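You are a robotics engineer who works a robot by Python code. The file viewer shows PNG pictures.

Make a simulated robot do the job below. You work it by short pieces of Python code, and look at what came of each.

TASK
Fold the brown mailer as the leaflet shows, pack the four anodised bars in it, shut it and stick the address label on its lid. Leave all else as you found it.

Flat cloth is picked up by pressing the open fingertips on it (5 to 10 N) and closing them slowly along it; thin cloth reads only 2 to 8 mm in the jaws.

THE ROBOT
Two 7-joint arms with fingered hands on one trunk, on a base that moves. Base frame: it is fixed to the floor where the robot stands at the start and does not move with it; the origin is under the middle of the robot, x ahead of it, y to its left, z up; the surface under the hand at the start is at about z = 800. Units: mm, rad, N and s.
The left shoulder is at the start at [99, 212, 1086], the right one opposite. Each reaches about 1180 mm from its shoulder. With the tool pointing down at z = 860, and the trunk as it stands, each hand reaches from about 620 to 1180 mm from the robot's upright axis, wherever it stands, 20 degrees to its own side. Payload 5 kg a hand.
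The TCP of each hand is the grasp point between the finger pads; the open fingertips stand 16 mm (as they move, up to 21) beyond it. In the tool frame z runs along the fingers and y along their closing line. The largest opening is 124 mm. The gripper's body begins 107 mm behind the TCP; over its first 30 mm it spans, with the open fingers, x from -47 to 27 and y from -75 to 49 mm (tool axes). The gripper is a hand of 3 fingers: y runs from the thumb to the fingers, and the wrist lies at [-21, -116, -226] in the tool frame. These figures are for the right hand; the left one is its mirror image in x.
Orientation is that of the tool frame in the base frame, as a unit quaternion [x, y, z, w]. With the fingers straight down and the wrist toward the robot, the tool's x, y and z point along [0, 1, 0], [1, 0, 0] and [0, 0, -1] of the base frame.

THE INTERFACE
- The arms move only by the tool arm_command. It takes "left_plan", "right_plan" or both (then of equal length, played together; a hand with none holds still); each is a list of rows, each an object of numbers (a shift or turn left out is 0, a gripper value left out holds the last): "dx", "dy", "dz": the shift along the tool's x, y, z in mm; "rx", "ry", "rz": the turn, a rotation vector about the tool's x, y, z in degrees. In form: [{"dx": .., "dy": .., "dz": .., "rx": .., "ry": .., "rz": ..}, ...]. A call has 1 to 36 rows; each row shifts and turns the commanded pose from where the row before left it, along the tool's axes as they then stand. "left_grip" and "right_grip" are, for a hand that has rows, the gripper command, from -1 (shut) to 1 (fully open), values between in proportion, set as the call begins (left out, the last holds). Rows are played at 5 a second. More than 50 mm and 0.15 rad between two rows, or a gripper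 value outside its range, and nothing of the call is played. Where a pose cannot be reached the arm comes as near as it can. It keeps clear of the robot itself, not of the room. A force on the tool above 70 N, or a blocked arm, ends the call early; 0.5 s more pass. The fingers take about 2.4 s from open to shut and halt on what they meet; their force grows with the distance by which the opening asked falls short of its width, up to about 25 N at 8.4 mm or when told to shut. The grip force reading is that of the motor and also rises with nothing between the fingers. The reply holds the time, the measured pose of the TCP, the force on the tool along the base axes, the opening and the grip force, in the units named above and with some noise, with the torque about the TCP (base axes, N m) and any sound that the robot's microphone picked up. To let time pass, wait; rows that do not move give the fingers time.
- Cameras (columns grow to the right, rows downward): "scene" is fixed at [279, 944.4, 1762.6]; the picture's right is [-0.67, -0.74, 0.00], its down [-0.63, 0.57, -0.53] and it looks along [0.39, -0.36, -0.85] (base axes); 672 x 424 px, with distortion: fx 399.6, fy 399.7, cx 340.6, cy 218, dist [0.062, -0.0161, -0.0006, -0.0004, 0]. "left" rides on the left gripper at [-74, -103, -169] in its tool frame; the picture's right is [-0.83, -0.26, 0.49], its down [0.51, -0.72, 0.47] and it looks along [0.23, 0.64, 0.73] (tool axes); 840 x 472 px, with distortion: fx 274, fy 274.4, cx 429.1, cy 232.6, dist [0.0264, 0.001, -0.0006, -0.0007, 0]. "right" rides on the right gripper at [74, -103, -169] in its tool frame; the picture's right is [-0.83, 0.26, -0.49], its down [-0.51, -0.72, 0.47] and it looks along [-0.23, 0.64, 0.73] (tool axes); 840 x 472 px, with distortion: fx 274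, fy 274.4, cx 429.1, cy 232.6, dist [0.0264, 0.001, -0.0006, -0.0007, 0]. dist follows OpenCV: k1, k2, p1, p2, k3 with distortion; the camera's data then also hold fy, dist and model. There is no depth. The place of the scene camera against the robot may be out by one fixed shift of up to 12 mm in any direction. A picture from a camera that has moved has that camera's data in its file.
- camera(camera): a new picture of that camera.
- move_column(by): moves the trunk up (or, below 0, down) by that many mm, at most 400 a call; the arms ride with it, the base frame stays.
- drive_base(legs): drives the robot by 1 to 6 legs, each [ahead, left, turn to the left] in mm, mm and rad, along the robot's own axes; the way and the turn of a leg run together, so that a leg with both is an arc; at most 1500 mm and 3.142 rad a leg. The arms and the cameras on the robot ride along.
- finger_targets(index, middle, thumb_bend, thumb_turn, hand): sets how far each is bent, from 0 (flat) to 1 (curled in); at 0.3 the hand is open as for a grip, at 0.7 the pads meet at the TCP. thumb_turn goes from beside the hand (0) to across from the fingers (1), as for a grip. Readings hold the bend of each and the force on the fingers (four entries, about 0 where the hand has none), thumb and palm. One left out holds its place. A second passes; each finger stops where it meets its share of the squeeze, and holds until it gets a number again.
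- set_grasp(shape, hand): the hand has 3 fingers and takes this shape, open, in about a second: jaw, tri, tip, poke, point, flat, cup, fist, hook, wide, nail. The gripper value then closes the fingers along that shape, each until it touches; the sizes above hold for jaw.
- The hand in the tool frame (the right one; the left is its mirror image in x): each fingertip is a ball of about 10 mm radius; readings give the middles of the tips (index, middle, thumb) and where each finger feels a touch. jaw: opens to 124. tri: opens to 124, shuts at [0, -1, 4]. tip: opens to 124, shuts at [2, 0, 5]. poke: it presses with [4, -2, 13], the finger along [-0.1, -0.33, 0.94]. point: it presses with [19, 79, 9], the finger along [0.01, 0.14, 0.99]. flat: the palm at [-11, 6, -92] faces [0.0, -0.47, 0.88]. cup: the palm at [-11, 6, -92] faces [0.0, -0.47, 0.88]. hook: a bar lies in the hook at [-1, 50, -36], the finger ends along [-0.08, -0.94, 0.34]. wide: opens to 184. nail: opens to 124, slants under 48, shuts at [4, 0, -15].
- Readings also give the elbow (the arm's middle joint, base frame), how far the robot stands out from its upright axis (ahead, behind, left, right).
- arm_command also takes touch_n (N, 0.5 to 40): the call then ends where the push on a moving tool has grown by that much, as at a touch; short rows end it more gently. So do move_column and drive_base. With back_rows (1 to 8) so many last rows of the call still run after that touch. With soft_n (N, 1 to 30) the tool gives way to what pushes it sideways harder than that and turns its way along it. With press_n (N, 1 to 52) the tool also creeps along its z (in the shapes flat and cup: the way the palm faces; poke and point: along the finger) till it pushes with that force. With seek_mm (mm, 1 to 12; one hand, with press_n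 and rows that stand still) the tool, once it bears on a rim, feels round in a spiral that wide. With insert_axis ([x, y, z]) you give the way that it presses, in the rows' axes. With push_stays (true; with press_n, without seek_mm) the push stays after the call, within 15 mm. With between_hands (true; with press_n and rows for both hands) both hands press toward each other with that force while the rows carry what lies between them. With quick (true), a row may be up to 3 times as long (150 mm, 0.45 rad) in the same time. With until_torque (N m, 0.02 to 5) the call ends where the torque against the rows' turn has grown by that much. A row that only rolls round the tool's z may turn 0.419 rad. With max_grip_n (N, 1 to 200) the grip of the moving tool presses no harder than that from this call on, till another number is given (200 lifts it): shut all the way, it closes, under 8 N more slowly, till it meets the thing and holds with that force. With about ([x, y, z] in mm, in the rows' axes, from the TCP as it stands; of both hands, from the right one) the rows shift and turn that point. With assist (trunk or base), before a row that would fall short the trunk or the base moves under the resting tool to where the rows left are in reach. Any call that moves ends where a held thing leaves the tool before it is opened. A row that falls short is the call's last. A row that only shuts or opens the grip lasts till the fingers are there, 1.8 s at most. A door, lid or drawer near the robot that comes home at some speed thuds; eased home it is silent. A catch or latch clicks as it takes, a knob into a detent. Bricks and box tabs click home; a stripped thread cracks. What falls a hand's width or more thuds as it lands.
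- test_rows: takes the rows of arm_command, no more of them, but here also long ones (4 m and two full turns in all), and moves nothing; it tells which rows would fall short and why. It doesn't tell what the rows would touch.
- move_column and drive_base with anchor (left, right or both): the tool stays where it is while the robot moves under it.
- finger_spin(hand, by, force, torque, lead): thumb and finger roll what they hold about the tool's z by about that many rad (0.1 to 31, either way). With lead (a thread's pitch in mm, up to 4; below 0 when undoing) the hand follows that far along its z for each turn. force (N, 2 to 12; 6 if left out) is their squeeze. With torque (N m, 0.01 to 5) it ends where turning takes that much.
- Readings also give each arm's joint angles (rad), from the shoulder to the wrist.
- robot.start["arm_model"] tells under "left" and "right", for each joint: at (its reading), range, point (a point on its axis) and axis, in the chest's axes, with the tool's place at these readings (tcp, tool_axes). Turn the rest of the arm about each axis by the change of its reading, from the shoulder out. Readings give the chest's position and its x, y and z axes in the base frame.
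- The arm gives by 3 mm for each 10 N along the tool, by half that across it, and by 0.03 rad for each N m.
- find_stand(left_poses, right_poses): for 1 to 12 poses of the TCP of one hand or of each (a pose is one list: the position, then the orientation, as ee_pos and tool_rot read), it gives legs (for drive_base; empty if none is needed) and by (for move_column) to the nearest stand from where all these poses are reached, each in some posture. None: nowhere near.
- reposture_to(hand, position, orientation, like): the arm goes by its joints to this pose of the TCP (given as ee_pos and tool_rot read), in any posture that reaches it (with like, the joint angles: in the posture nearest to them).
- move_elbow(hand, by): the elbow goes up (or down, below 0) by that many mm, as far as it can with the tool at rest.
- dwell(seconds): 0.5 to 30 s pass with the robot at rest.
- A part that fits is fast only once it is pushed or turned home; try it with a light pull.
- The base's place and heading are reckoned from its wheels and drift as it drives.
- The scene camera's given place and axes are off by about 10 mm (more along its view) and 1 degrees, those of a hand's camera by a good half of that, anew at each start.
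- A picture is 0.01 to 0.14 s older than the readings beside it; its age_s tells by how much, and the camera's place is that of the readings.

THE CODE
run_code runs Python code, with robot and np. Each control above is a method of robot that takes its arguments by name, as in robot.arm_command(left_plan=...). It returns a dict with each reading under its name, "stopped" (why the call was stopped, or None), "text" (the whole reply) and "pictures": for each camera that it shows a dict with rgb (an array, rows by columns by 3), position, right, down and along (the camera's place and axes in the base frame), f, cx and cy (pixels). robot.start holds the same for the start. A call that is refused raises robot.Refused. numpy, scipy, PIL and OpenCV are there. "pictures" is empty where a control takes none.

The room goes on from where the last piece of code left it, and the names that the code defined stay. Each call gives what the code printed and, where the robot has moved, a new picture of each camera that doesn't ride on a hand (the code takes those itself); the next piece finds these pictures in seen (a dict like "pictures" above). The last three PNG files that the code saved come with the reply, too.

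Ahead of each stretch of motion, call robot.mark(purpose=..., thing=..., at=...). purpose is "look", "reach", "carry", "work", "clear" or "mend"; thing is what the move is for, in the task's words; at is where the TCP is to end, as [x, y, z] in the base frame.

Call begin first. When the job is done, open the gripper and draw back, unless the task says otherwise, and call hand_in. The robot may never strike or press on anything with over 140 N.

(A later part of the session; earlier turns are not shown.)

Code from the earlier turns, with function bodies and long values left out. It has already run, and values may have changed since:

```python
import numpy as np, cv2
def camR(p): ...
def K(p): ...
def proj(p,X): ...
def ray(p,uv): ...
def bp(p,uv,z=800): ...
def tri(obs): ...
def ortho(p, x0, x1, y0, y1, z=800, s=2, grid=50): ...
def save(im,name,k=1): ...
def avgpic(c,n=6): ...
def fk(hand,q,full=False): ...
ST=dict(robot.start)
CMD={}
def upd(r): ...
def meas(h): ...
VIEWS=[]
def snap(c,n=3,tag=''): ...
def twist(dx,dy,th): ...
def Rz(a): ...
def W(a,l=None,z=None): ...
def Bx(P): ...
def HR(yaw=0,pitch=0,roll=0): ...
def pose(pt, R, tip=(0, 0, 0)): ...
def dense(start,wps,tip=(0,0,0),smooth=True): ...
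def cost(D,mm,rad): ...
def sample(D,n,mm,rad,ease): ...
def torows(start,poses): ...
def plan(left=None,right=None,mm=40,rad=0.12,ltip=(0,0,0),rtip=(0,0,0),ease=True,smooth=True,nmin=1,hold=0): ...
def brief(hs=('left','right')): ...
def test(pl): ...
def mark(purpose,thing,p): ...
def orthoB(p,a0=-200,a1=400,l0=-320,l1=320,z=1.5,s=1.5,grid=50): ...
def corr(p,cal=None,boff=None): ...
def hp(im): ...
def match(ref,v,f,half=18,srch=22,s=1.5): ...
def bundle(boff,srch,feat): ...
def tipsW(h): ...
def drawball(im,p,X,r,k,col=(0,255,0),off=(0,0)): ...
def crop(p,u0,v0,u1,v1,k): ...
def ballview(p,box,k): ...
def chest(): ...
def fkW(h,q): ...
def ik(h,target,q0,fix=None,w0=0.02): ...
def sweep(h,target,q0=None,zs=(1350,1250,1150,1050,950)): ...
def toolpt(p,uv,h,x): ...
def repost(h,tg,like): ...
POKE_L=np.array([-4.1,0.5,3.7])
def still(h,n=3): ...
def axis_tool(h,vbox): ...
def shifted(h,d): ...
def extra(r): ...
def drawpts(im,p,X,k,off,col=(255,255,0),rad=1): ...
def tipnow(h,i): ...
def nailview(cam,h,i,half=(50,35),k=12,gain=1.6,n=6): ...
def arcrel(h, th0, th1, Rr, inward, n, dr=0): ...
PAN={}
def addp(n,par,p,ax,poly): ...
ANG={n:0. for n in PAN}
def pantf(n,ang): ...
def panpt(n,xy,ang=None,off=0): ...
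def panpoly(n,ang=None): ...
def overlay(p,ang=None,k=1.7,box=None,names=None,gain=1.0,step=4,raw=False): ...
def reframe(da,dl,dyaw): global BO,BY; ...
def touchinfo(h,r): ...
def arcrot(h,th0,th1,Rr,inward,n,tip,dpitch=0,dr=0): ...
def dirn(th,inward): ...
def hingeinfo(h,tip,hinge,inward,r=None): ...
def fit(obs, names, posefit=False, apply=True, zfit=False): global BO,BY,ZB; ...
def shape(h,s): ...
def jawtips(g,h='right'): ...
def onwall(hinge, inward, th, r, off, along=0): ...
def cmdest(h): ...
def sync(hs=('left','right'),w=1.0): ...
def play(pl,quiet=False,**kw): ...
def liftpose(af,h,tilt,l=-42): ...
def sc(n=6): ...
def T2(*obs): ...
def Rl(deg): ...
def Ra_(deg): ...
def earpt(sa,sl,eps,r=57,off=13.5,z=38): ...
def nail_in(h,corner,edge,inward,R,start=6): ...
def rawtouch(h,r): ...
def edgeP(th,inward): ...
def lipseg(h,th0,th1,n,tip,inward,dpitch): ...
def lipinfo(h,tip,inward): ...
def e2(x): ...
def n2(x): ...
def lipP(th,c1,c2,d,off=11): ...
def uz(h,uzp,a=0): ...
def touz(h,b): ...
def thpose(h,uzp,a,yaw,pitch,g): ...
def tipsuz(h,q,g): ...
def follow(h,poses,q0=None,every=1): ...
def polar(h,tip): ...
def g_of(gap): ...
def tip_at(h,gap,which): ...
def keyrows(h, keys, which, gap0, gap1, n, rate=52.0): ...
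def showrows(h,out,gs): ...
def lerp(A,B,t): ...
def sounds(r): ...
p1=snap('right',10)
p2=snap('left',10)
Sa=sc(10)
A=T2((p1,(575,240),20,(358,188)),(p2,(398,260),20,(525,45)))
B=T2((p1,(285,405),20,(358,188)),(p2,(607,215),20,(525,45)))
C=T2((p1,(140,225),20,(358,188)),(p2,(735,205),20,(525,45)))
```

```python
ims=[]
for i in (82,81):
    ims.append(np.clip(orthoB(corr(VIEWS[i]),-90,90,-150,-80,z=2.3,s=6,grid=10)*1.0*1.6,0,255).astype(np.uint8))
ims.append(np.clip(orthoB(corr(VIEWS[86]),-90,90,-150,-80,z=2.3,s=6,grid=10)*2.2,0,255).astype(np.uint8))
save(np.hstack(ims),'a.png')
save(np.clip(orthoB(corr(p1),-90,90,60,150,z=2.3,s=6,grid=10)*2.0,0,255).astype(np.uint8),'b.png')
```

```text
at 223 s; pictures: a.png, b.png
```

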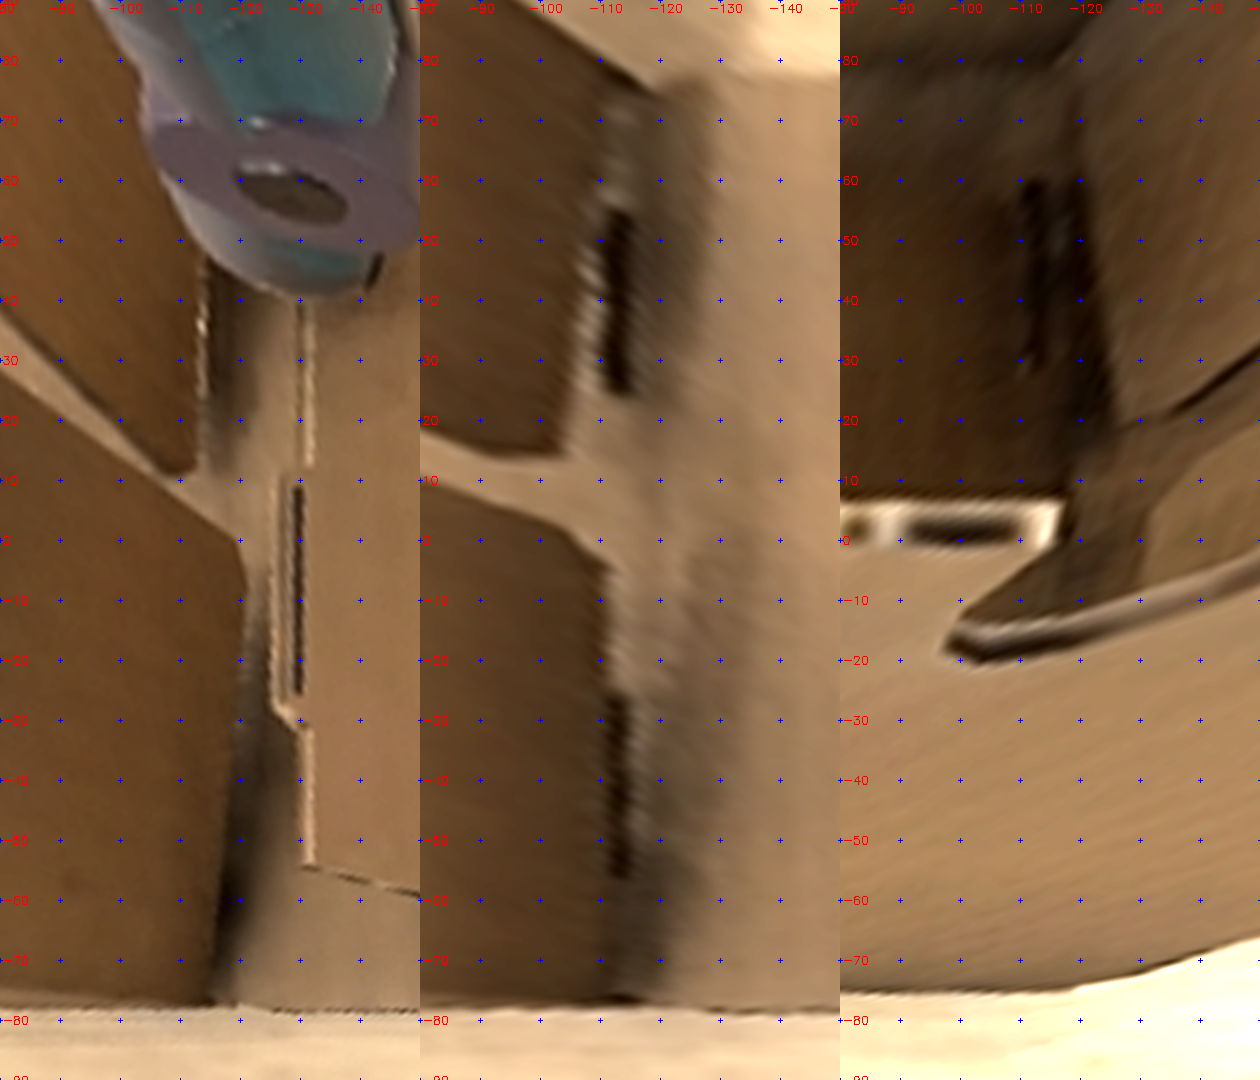

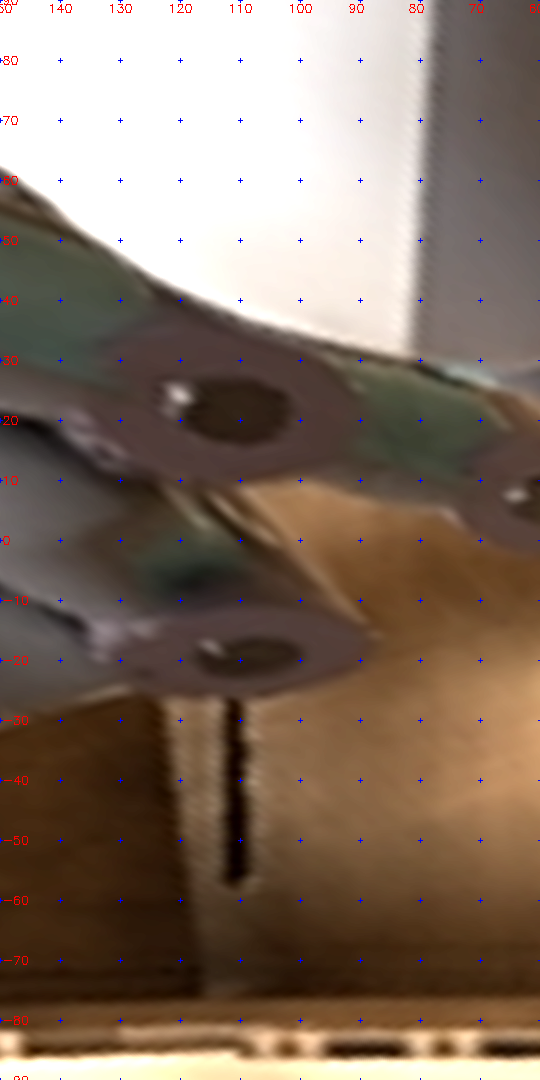

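```python
p0=CMD['right']
tg=pose(uz('right',(4.0,19.5),-4),HR(90,-3),(0,0,4))
rows=[lerp(p0,tg,t) for t in (0.4,0.8,1,1,1)]
r=play({'right':rows},right_grip=-1,max_grip_n=4)
print(sounds(r)); rawtouch('right',r); print(ST['right_fingertips'],ST['right_gripper_force'])
p1=snap('right',6); p2=snap('left',8)
save(np.clip(crop(p2,380,20,590,220,6)*2.0,0,255).astype(np.uint8),'a.png')
save(np.clip(crop(p2,525,45,575,85,20)*2.0,0,255).astype(np.uint8),'c.png')
```

```text
>> left_mean force: [-3.45, 2.43, 22.48] | left_still pressing with: 22 | left_touch: [[-7.5, 9.0, 14.6], -, -] | right_mean force: [0.28, -0.55, 3.49] | right_touch: [[9.7, 2.6, 5.0], -, [-0.1, -6.7, 2.3]]
R t=224.0 tcp[  -4.  -113.9   23.2] err[ 0.  -0.2 -0.3] 0.1deg F[0.8 1.  3.3] gap 11.4 ff[2.6, 0.1, 0.1, 0.0, 2.4, 0.0]
   tips[[-13.1, -103.8, 17.8], [12.3, -100.5, 17.9], [-3.3, -129.5, 20.8]] q[1.489, 0.867, -1.114, 1.84, 1.628, -1.222, -0.817] elb[-309. -516.  232.]
[]
   right_mean force: [0.28, -0.55, 3.49]
   right_finger forces: [2.6, 0.1, 0.1, 0.0, 2.4, 0.0]
   right_touch: [[9.7, 2.6, 5.0], -, [-0.1, -6.7, 2.3]]
[[9.1, 10.4, 4.9], [-16.3, 13.7, 4.6], [-0.6, -15.4, 3.2]] 3.9
at 224 s; pictures: scene, a.png, c.png
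```

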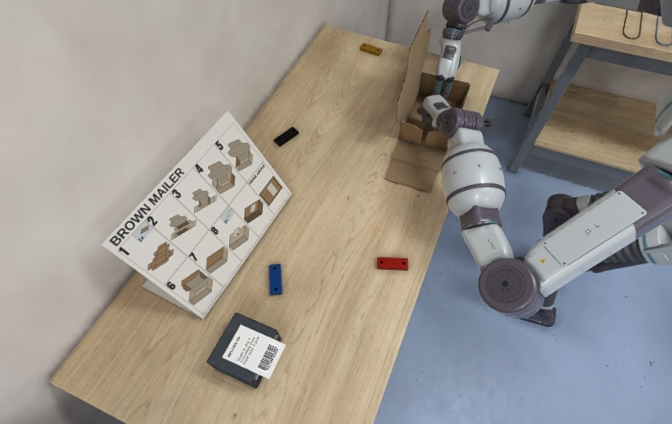

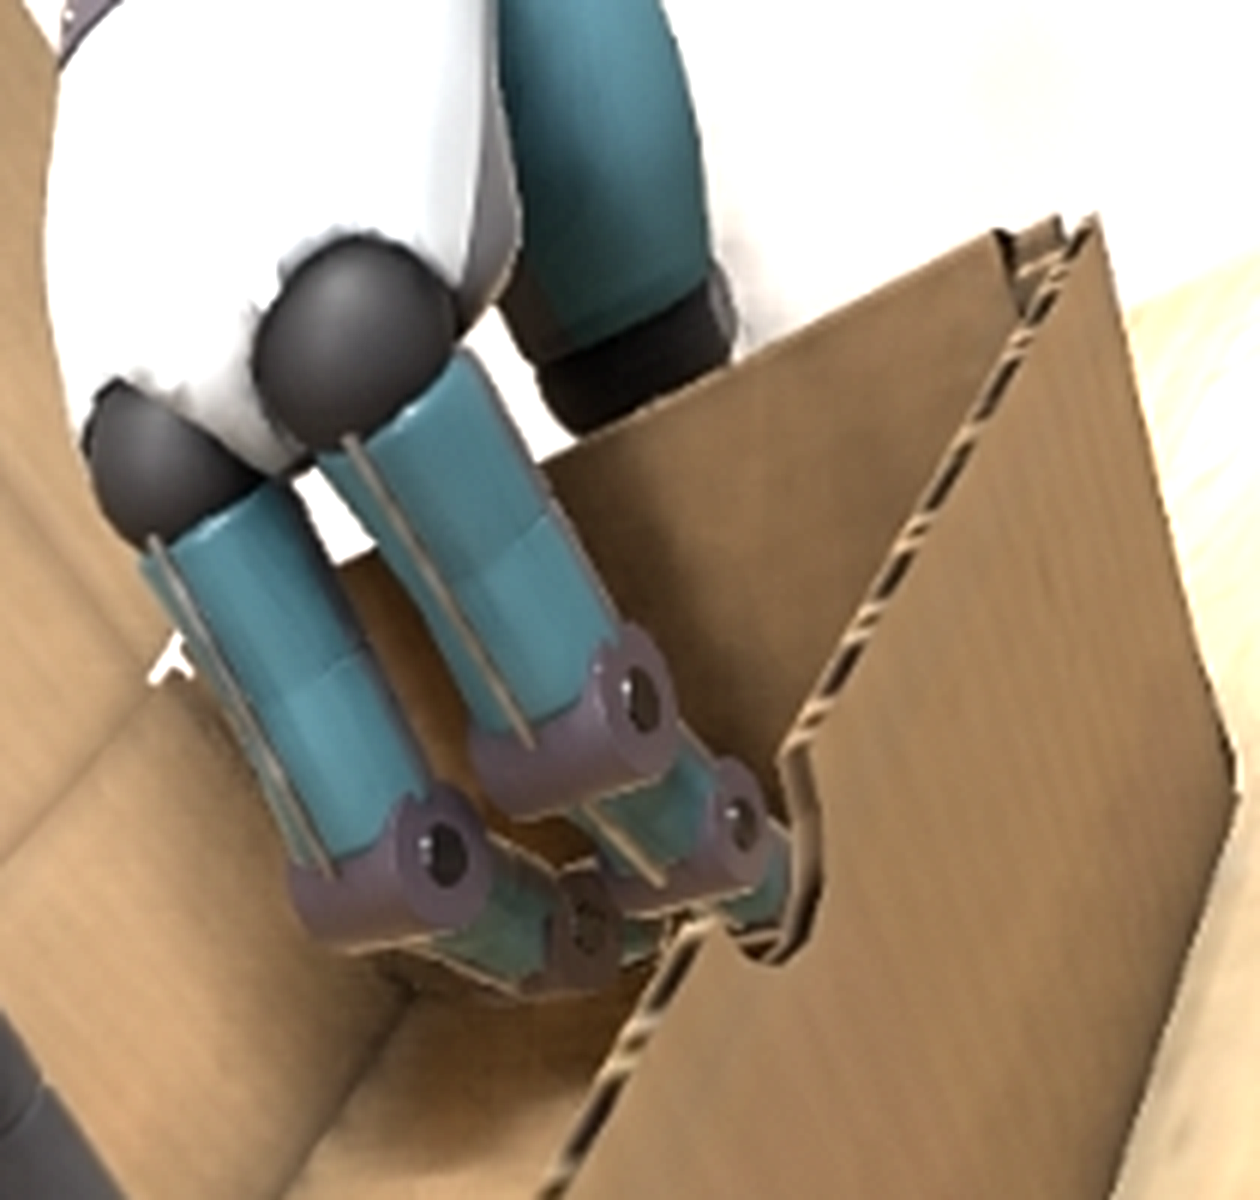

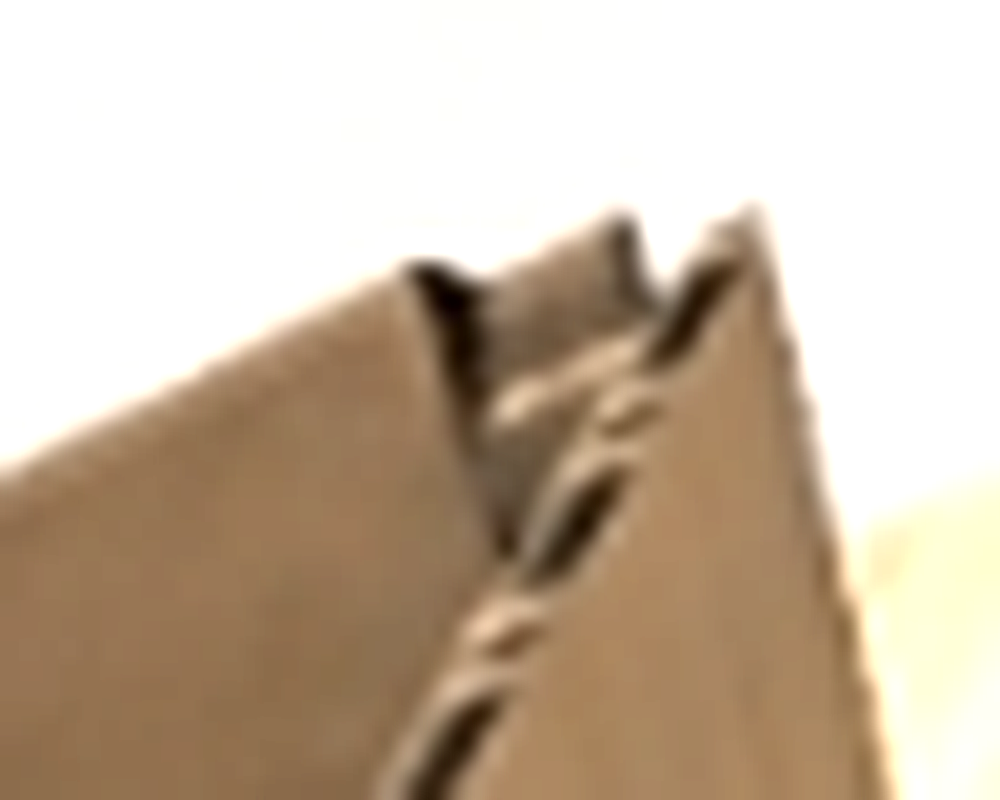

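```python
mark('clear','right side wall of the mailer',CMD['right'][0])
r=play(still('right',3),right_grip=g_of(24),max_grip_n=200)
print(sounds(r)); rawtouch('right',r); print(ST['right_fingertips'],ST['right_gripper_force'])
p1=snap('right',6); p2=snap('left',8)
save(np.clip(crop(p2,380,20,590,220,6)*2.0,0,255).astype(np.uint8),'a.png')
save(np.clip(crop(p2,525,45,575,85,20)*2.0,0,255).astype(np.uint8),'c.png')
```

```text
>> left_mean force: [-4.09, 2.25, 22.79] | left_still pressing with: 22 | left_touch: [[-6.8, 8.8, 15.3], -, -] | right_mean force: [-0.31, 0.36, 0.88] | right_touch: [-, [-15.5, 13.2, 7.3], -]
R t=226.0 tcp[  -4.8 -114.5   21.2] err[-0.8 -0.6 -1.6] 0.1deg F[0.3 0.6 0.6] gap 25.9 ff[0.2, 0.5, 0.0, 0.1, 0.0, 0.1]
   tips[[-14.1, -92.4, 15.3], [11.1, -92.6, 14.8], [-4.4, -137.5, 19.5]] q[1.485, 0.869, -1.115, 1.838, 1.627, -1.22, -0.819] elb[-309. -516.  232.]
[]
   right_mean force: [-0.31, 0.36, 0.88]
   right_finger forces: [0.2, 0.5, 0.0, 0.1, 0.0, 0.1]
   right_touch: [-, [-15.5, 13.2, 7.3], -]
[[9.3, 22.4, 4.7], [-15.9, 22.3, 5.2], [-0.4, -22.8, 2.9]] 0.1
at 226 s; pictures: scene, a.png, c.png
```

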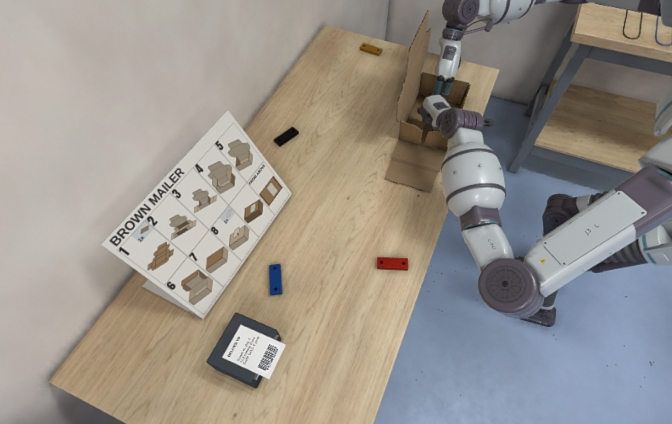

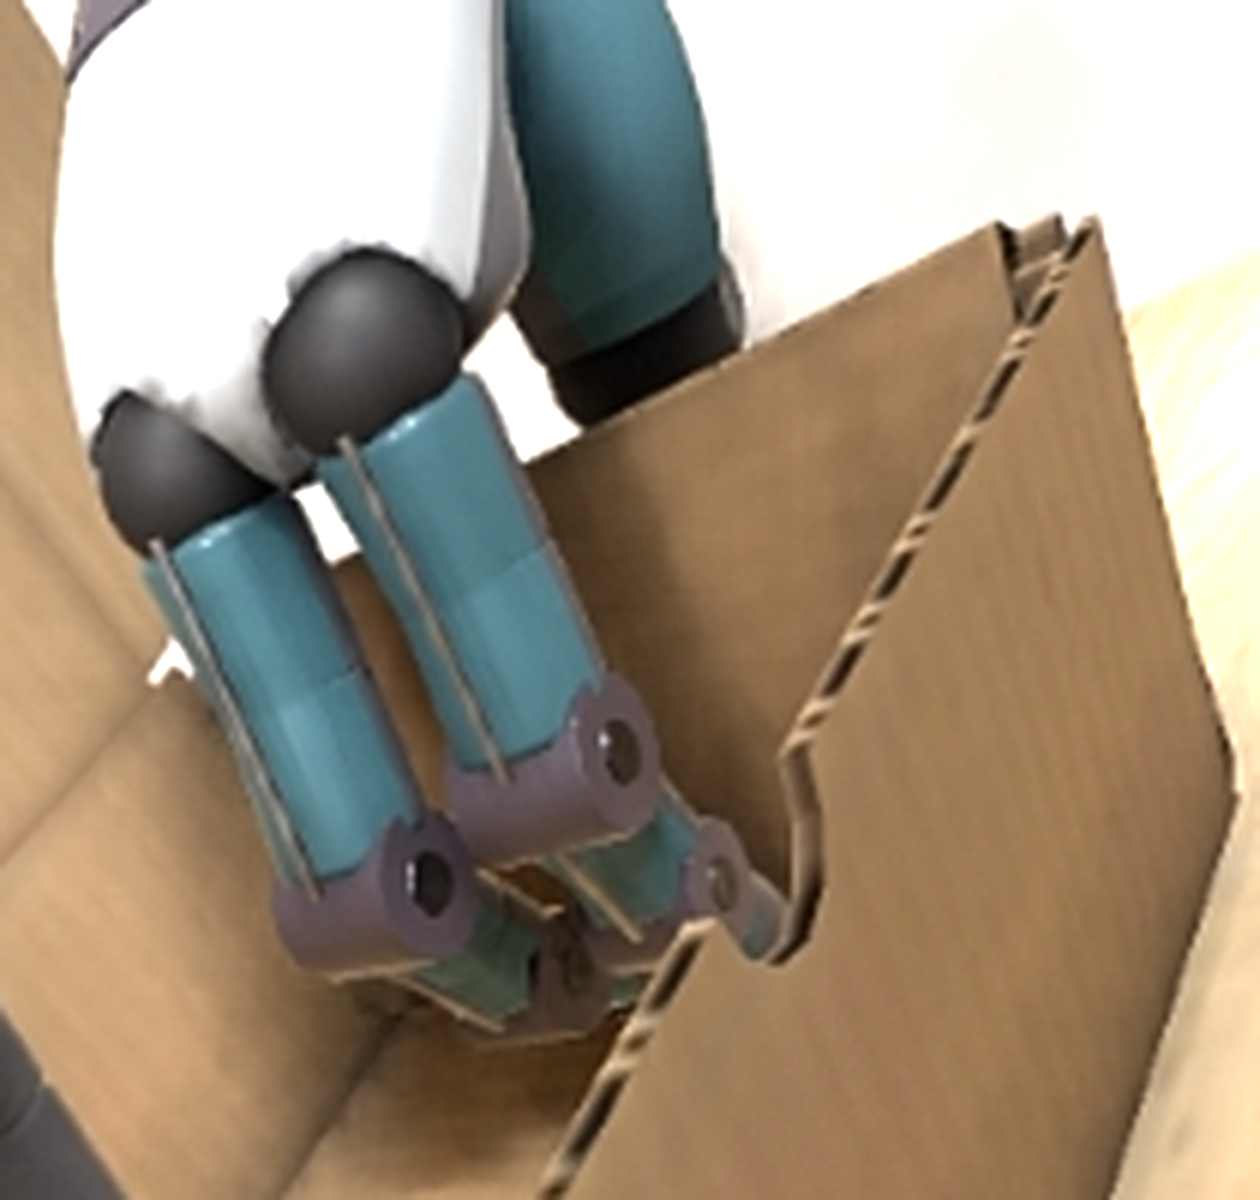

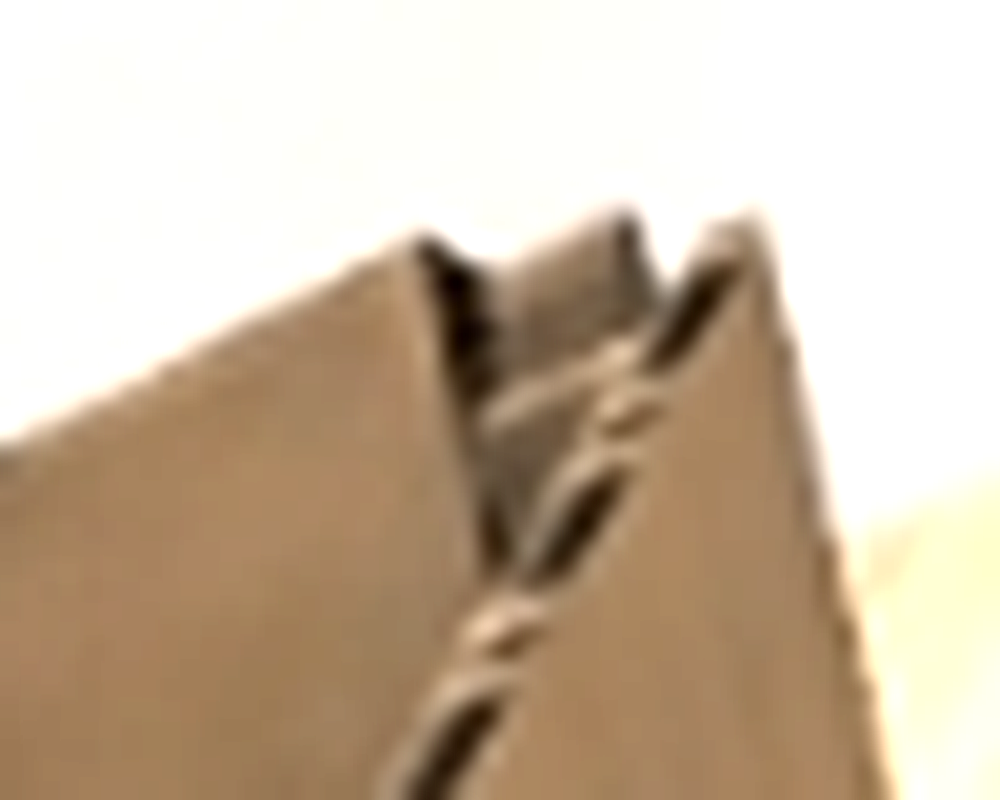

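```python
def handcaps(h,q,kind,gap=10):
    p,R=q; s=1 if h=='right' else -1; M=np.array([s,1,1])
    C=[((8,42,-72),(-3,-45,-140),19),((-17,42,-72),(-19,-45,-140),19),((-11,-45,-140),(-21,-116,-226),42),((74,-103,-169),(74,-103,-169),22),((74,-103,-169),(10,-90,-190),10)]
    if kind=='poke':
        C+=[((8,42,-70),(6,35,-28),11),((6,35,-28),(4,0,4),10),((-16,42,-70),(-16,15,-38),11),((-16,15,-38),(-12.6,-4.3,-57),10),((0,-35,-100),(0,-52,-55),16),((0,-52,-55),(8,-4,-50),11)]
    else:
        y=gap/2+10.3
        for x in (8,-16): C+=[((x,42,-70),(x,32+y*0.62,-30),11),((x,32+y*0.62,-30),(x,y,4),10)]
        C+=[((0,-35,-100),(0,-34-y*0.45,-52),17),((0,-34-y*0.45,-52),(0,-y,3),11)]
    return [(p+R@(np.array(a)*M),p+R@(np.array(b)*M),r_) for a,b,r_ in C]
def capdist(A,B):
    best=(1e9,None); t=np.linspace(0,1,12)[:,None]
    for i,(a,b,r1) in enumerate(A):
        P=a+(b-a)*t
        for j,(c,d,r2) in enumerate(B):
            Q=c+(d-c)*t; dd=np.min(np.linalg.norm(P[:,None]-Q[None],axis=2))-r1-r2
            if dd<best[0]: best=(round(float(dd),1),(i,j))
    return best
def drawcaps(p,caps,k=1.7,gain=1.2):
    c=corr(p); im=np.clip(crop(p,0,0,p['rgb'].shape[1],p['rgb'].shape[0],k)*float(gain),0,255).astype(np.uint8)
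    for a,b,r_ in caps:
        for X in (a,(a+b)/2,b):
            zc=(X-c['position'])@c['along']
            if zc<30: continue
            u=(proj(c,X)[0]+0.5)*k; cv2.circle(im,(int(u[0]),int(u[1])),int(r_*c['f']/zc*k),(0,255,0),1)
    return im
save(drawcaps(p2,handcaps('right',meas('right'),'jaw',25)),'a.png')
save(drawcaps(p1,handcaps('left',meas('left'),'poke')),'b.png')
PL=np.array(POKE_L)
for rp in (-3,5):
    qr=pose(uz('right',(4,21),-4),HR(90,rp),(0,0,4))
    for yaw in (-45,-60,-75,-90):
        print(rp,yaw,[capdist(handcaps('left',pose((-58,-112.5,95),HR(yaw,pt),PL),'poke'),handcaps('right',qr,'jaw',10)) for pt in (25,32,40)])
```

```text
-3 -45 [(8.3, (1, 2)), (15.6, (5, 0)), (19.8, (5, 0))]
-3 -60 [(3.1, (1, 2)), (11.4, (7, 0)), (14.2, (7, 0))]
-3 -75 [(-1.2, (1, 2)), (6.6, (7, 0)), (8.4, (7, 0))]
-3 -90 [(-4.2, (1, 2)), (2.6, (1, 2)), (3.4, (7, 0))]
5 -45 [(11.1, (5, 0)), (15.3, (5, 0)), (19.3, (6, 0))]
5 -60 [(10.8, (7, 0)), (13.4, (7, 0)), (16.3, (7, 0))]
5 -75 [(7.1, (7, 0)), (9.0, (7, 0)), (10.7, (7, 0))]
5 -90 [(4.5, (7, 0)), (5.2, (7, 0)), (5.6, (7, 0))]
at 226 s; pictures: a.png, b.png
```

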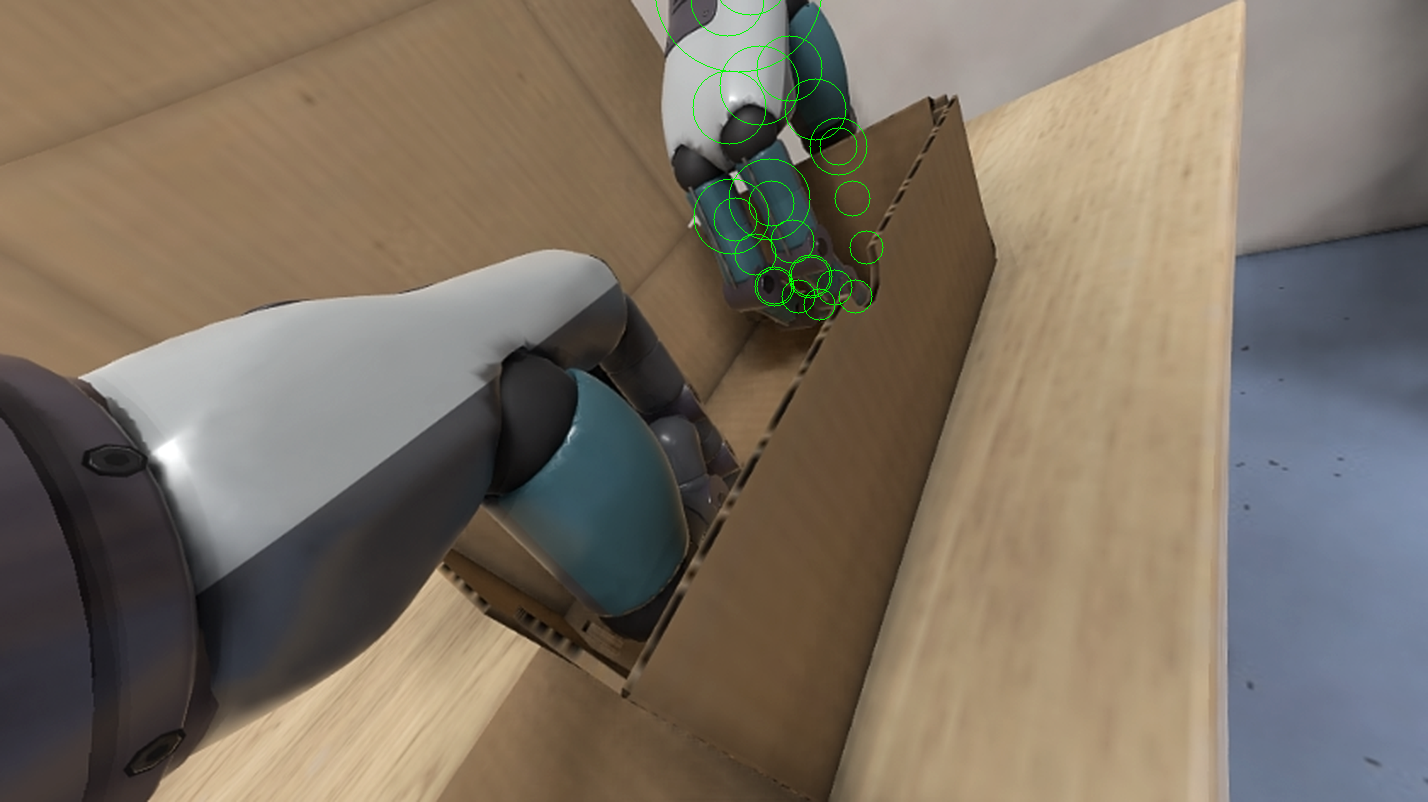

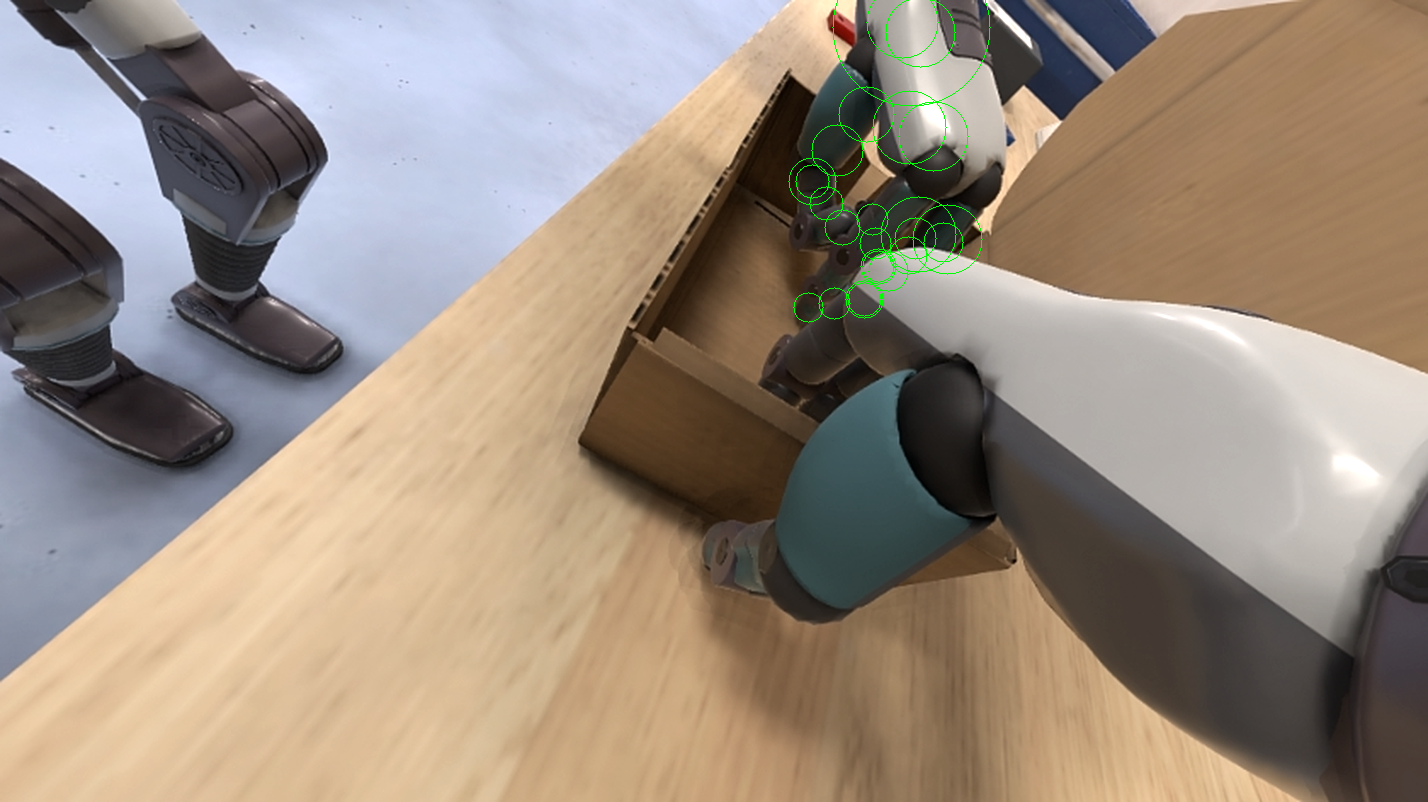

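```python
def onplane(p,uv,k,off,h,xt):
    c=corr(p); P,R=meas(h); o=c['position']; d=ray(c,np.array(uv)/k-0.5+np.array(off))
    d=np.array(d).reshape(-1,3)[0] if not isinstance(d,tuple) else np.array(d[1]).reshape(-1,3)[0]
    o2=R.T@(o-P); d2=R.T@d; t=(xt-o2[0])/d2[0]; return (o2+t*d2).round(1)
for nm,uv,xt in [('iMCP',(365,350),9),('iPIP',(620,745),20),('iDIP',(720,880),18),('mMCP',(165,465),-16),('mPIP',(430,880),-5),('thMCP',(735,300),14)]:
    print(nm,onplane(p2,uv,6,(380,20),'right',xt))
save(np.clip(crop(p1,440,0,640,220,5)*1.7,0,255).astype(np.uint8),'b.png')
for nm,uv,xt in [('iMCP',(938,172),-8),('mMCP',(982,182),16),('iPIP',(843,257),-18),('thIP',(803,230),-14),('thMCP',(808,180),-5)]:
    print('L',nm,onplane(p1,uv,1.7,(0,0),'left',xt))
```

```text
iMCP [  9.   31.6 -97.8]
iPIP [ 20.   42.3 -42.6]
iDIP [ 18.   35.3 -13.6]
mMCP [ -16.    45.2 -101.4]
mPIP [ -5.   59.9 -41.4]
thMCP [ 14.  -45.6 -60.5]
L iMCP [ -8.   31.5 -98.1]
L mMCP [  16.    39.6 -101. ]
L iPIP [-18.   15.4 -42. ]
L thIP [-14.  -26.3 -34.8]
L thMCP [ -5.  -50.9 -55.6]
at 226 s; pictures: b.png
```

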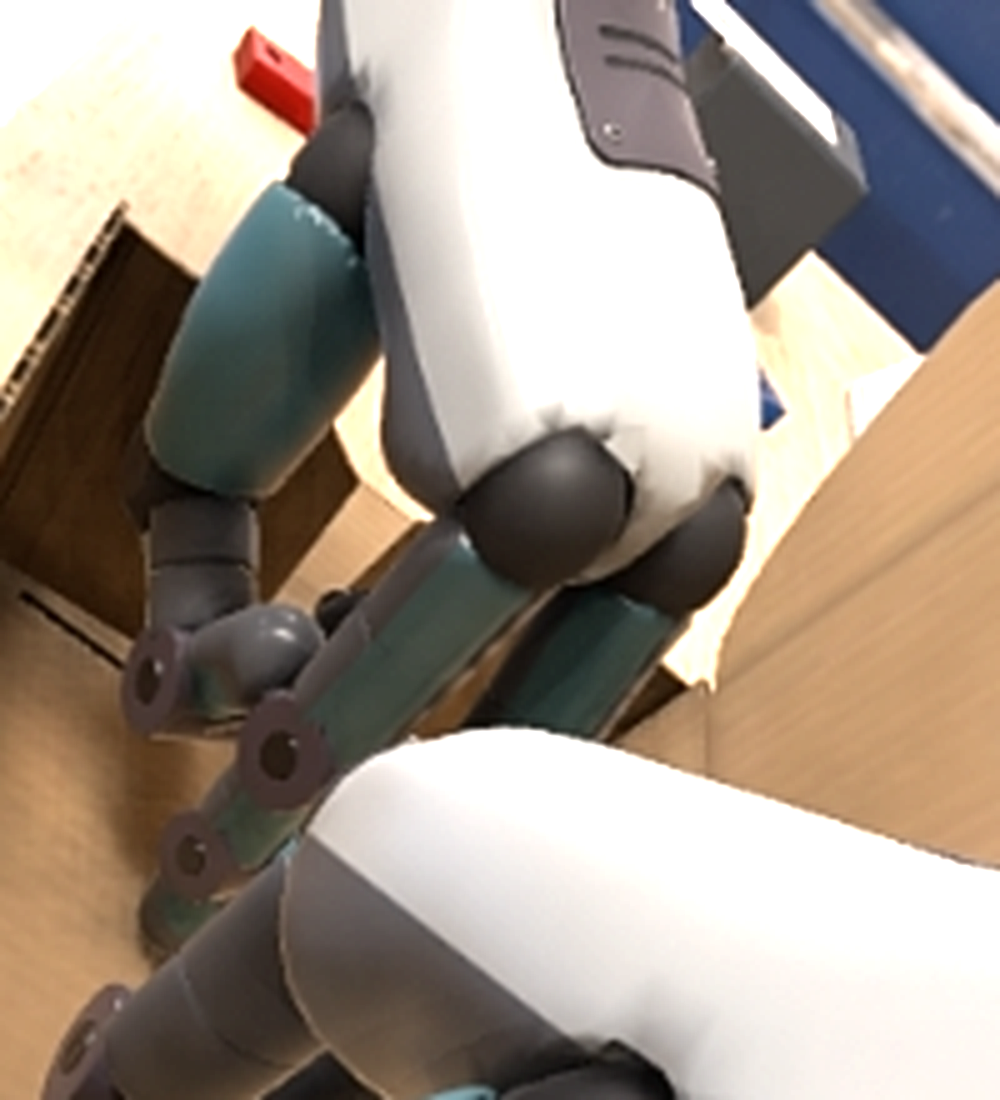

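```python
def handcaps(h,q,kind,gap=10):
    p,R=q; s=1 if h=='right' else -1; M=np.array([s,1,1])
    C=[((8,29,-101),(0,-42,-145),17),((-17,38,-103),(-18,-40,-147),17),((-10,-48,-150),(-16,-80,-186),33),((-21,-116,-226),(-21,-116,-226),52),((74,-103,-169),(74,-103,-169),22),((74,-103,-169),(10,-90,-190),10)]
    if kind=='poke':
        C+=[((9,31,-98),(7,15,-42),11.5),((7,15,-42),(4,0,4),10),((-16,42,-101),(-16,32,-43),11.5),((-16,32,-43),(-12.6,-4.3,-50),11),((2,-35,-112),(3,-51,-58),17),((3,-51,-58),(5,-26,-35),11),((5,-26,-35),(8,-4,-50),10)]
    else:
        y=gap/2+10.3
        C+=[((9,31,-98),(9,30+y*0.55,-42),11.5),((9,30+y*0.55,-42),(9,y+12,-14),11),((9,y+12,-14),(9,y,4),10)]
        C+=[((-16,42,-101),(-16,46+y*0.5,-42),11.5),((-16,46+y*0.5,-42),(-16,y+14,-12),11),((-16,y+14,-12),(-16,y,5),10)]
        C+=[((2,-35,-112),(2,-36-y*0.45,-60),17),((2,-36-y*0.45,-60),(0,-y,3),11.5)]
    return [(p+R@(np.array(a)*M),p+R@(np.array(b)*M),r_) for a,b,r_ in C]
def boxpts(ang=None,names=None,step=6):
    out=[];nm=[]
    for n in (names or PAN):
        if n=='base': continue
        P=panpoly(n,ang); c=P.mean(0)
        for f in (1,0.8,0.6,0.4,0.2):
            Q=c+(P-c)*f
            for a,b in zip(Q,np.roll(Q,-1,0)):
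                m=max(1,int(np.linalg.norm(b-a)/step)); out+=[a+(b-a)*i/m for i in range(m)]; nm+=[n]*m
    return W(np.array(out)),nm
def capbox(A,BP,skip=()):
    P,nm=BP; best=(1e9,None)
    for i,(a,b,r_) in enumerate(A):
        if i in skip: continue
        d=b-a; t=np.clip((P-a)@d/max(d@d,1e-9),0,1); dd=np.linalg.norm(P-(a+t[:,None]*d),axis=1)-r_-1.2
        j=np.argmin(dd)
        if dd[j]<best[0]: best=(round(float(dd[j]),1),(i,nm[j]))
    return best
ANG.update(sideR=90,brR=65,inR=113)
BP=boxpts()
for rp in (-3,4):
    qr=pose(uz('right',(4,21),-4),HR(90,rp),(0,0,4))
    for yaw in (-30,-45,-60,-75):
        print(rp,yaw,[(capdist(handcaps('left',pose((-56,-112.5,95),HR(yaw,pt),PL),'poke'),handcaps('right',qr,'jaw',10)),capbox(handcaps('left',pose((-56,-112.5,95),HR(yaw,pt),PL),'poke'),BP,(7,))[0]) for pt in (25,32,40)])
```

```text
-3 -30 [((2.5, (8, 0)), 26.3), ((8.7, (8, 0)), 22.0), ((15.4, (8, 0)), 17.1)]
-3 -45 [((-0.6, (8, 0)), 25.2), ((4.6, (8, 0)), 20.4), ((10.4, (8, 0)), 14.7)]
-3 -60 [((-2.3, (8, 0)), 25.4), ((1.6, (8, 0)), 20.3), ((6.0, (8, 0)), 12.1)]
-3 -75 [((-1.8, (8, 0)), 27.9), ((-0.2, (8, 0)), 21.0), ((2.1, (8, 0)), 10.2)]
4 -30 [((4.1, (8, 0)), 26.3), ((10.2, (8, 0)), 22.0), ((16.4, (8, 0)), 17.1)]
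4 -45 [((1.1, (8, 0)), 25.2), ((6.1, (8, 0)), 20.4), ((11.7, (8, 0)), 14.7)]
4 -60 [((-1.1, (8, 0)), 25.4), ((3.2, (8, 0)), 20.3), ((7.5, (8, 0)), 12.1)]
4 -75 [((-1.6, (8, 0)), 27.9), ((1.0, (8, 0)), 21.0), ((3.7, (8, 0)), 10.2)]
at 226 s; pictures: none, as the robot has not moved
```

```python
sync()
qr=pose(uz('right',(4,21),-4),HR(90,2),(0,0,4))
for yaw,pt in [(-30,38),(-40,40),(-50,42)]:
    WL=[pose((0,30,50),HR(-48,20),PL),pose((-25,0,108),HR((yaw-50)/2,30),PL),pose((-58,-75,116),HR(yaw,pt),PL),pose((-60,-112.5,106),HR(yaw,pt),PL)]
    pl=plan(left=WL,ltip=PL,mm=28,rad=0.1)
    print(yaw,pt,len(pl['left']),'hands',min(capdist(handcaps('left',q,'poke'),handcaps('right',qr,'jaw',10)) for q in pl['left']),'box',min(capbox(handcaps('left',q,'poke'),BP) for q in pl['left']))
    follow('left',WL); test(pl)
```

```text
-30 38 11 hands (23.0, (7, 0)) box (8.7, (7, 'brR'))
   0 [ 1.21  0.81 -0.99  2.19  0.64 -0.86  0.47] err 0.0 margin 0.33 elbow [-295.  580.  150.] wrist [-107.  186.  226.]
   1 [ 1.07  0.72 -0.88  2.34  0.31 -0.98  0.67] err 0.0 margin 0.17 elbow [-317.  550.  100.] wrist [-174.  158.  248.]
   2 [ 0.94  0.46 -0.95  2.38 -0.19 -1.17  0.77] err 0.0 margin 0.13 elbow [-342.  440.   12.] wrist [-247.   63.  225.]
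   3 [ 0.94  0.38 -0.99  2.33 -0.25 -1.18  0.77] err 0.0 margin 0.19 elbow [-338.  403.   -0.] wrist [-249.   26.  215.]
test: every row is in reach
left fingertips at the last pose, as now bent (base frame): [[810.0, -67.0, 900.0], [767.0, -47.0, 945.0], [770.0, -68.0, 939.0]]
-40 40 11 hands (21.7, (8, 0)) box (8.7, (7, 'brR'))
   0 [ 1.21  0.81 -0.99  2.19  0.64 -0.86  0.47] err 0.0 margin 0.33 elbow [-295.  580.  150.] wrist [-107.  186.  226.]
   1 [ 1.11  0.76 -0.89  2.32  0.42 -0.88  0.6 ] err 0.0 margin 0.19 elbow [-313.  565.  117.] wrist [-159.  170.  248.]
   2 [ 0.93  0.54 -0.9   2.36 -0.01 -0.94  0.68] err 0.0 margin 0.15 elbow [-347.  478.   28.] wrist [-223.   96.  217.]
   3 [ 0.93  0.45 -0.94  2.32 -0.07 -0.96  0.67] err 0.0 margin 0.20 elbow [-342.  439.   11.] wrist [-225.   59.  207.]
test: every row is in reach
left fingertips at the last pose, as now bent (base frame): [[809.0, -67.0, 900.0], [770.0, -40.0, 943.0], [769.0, -61.0, 938.0]]
-50 42 11 hands (19.9, (8, 0)) box (8.7, (7, 'brR'))
   0 [ 1.21  0.81 -0.99  2.19  0.64 -0.86  0.47] err 0.0 margin 0.33 elbow [-295.  580.  150.] wrist [-107.  186.  226.]
   1 [ 1.15  0.8  -0.92  2.29  0.54 -0.79  0.52] err 0.0 margin 0.22 elbow [-307.  578.  136.] wrist [-144.  181.  248.]
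   2 [ 0.96  0.62 -0.88  2.32  0.21 -0.72  0.56] err 0.0 margin 0.19 elbow [-342.  511.   52.] wrist [-193.  125.  208.]
   3 [ 0.96  0.53 -0.91  2.28  0.15 -0.75  0.55] err 0.0 margin 0.23 elbow [-336.  472.   31.] wrist [-195.   87.  198.]
test: every row is in reach
left fingertips at the last pose, as now bent (base frame): [[809.0, -68.0, 900.0], [774.0, -33.0, 942.0], [769.0, -54.0, 936.0]]
at 226 s; pictures: scene
```

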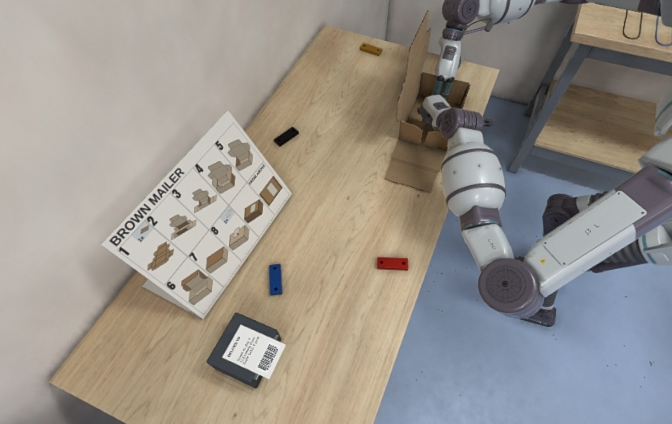

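```python
mark('mend','right side wall of the mailer',WL[-1][0])
pl=plan(left=WL,ltip=PL,mm=28,rad=0.1); n=len(pl['left'])
qr=pose(uz('right',(3.5,19),-4),HR(90,1),(0,0,4)); p0=CMD['right']
pl['right']=[lerp(p0,qr,min(1,(i+1)/4)) for i in range(n)]
r=play(pl,right_grip=-1,max_grip_n=7)
print(sounds(r)); rawtouch('right',r); print(ST['right_fingertips'],ST['left_fingertips'])
p1=snap('right',4); p2=snap('left',4)
save(np.clip(crop(p1,250,60,600,340,3.6)*1.4,0,255).astype(np.uint8),'b.png')
save(np.clip(crop(p2,300,100,650,380,3.6)*1.4,0,255).astype(np.uint8),'a.png')
```

```text
>> right_touch: [[9.4, 7.9, 3.9], [-16.3, 8.2, 3.6], [0.0, -1.8, 1.8]]
L t=229.4 tcp[ -58.3 -107.2  101.8] err[ 0.4  0.5 -6.6] 1.4deg F[-0.9 -0.   0.5] gap 0.0 ff[0.0, 0.0, 0.0, 0.0, 0.0, 0.0]
   tips[[-59.5, -113.0, 99.9], [-74.6, -68.2, 142.3], [-87.4, -84.9, 137.3]] q[0.977, 0.541, -0.937, 2.279, 0.15, -0.764, 0.569] elb[-327.  477.   36.]
R t=229.4 tcp[  -3.7 -113.8   23.9] err[0.3 0.7 0.9] 0.3deg F[-0.3  0.  -0.6] gap 13.5 ff[1.9, 0.7, 0.1, 0.0, 2.7, 0.0]
   tips[[-13.5, -98.6, 20.6], [11.6, -97.7, 20.3], [-3.9, -124.7, 21.3]] q[1.473, 0.888, -1.107, 1.834, 1.688, -1.178, -0.864] elb[-318. -521.  232.]
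  !! off by left 6.8
[]
   right_finger forces: [1.9, 0.7, 0.1, 0.0, 2.7, 0.0]
   right_touch: [[9.4, 7.9, 3.9], [-16.3, 8.2, 3.6], [0.0, -1.8, 1.8]]
[[9.8, 15.2, 3.5], [-15.3, 16.1, 3.8], [0.2, -10.9, 2.5]] [[-4.6, 1.5, 3.8], [12.6, -4.3, -57.0], [-8.0, -4.1, -50.3]]
at 229 s; pictures: scene, b.png, a.png
```

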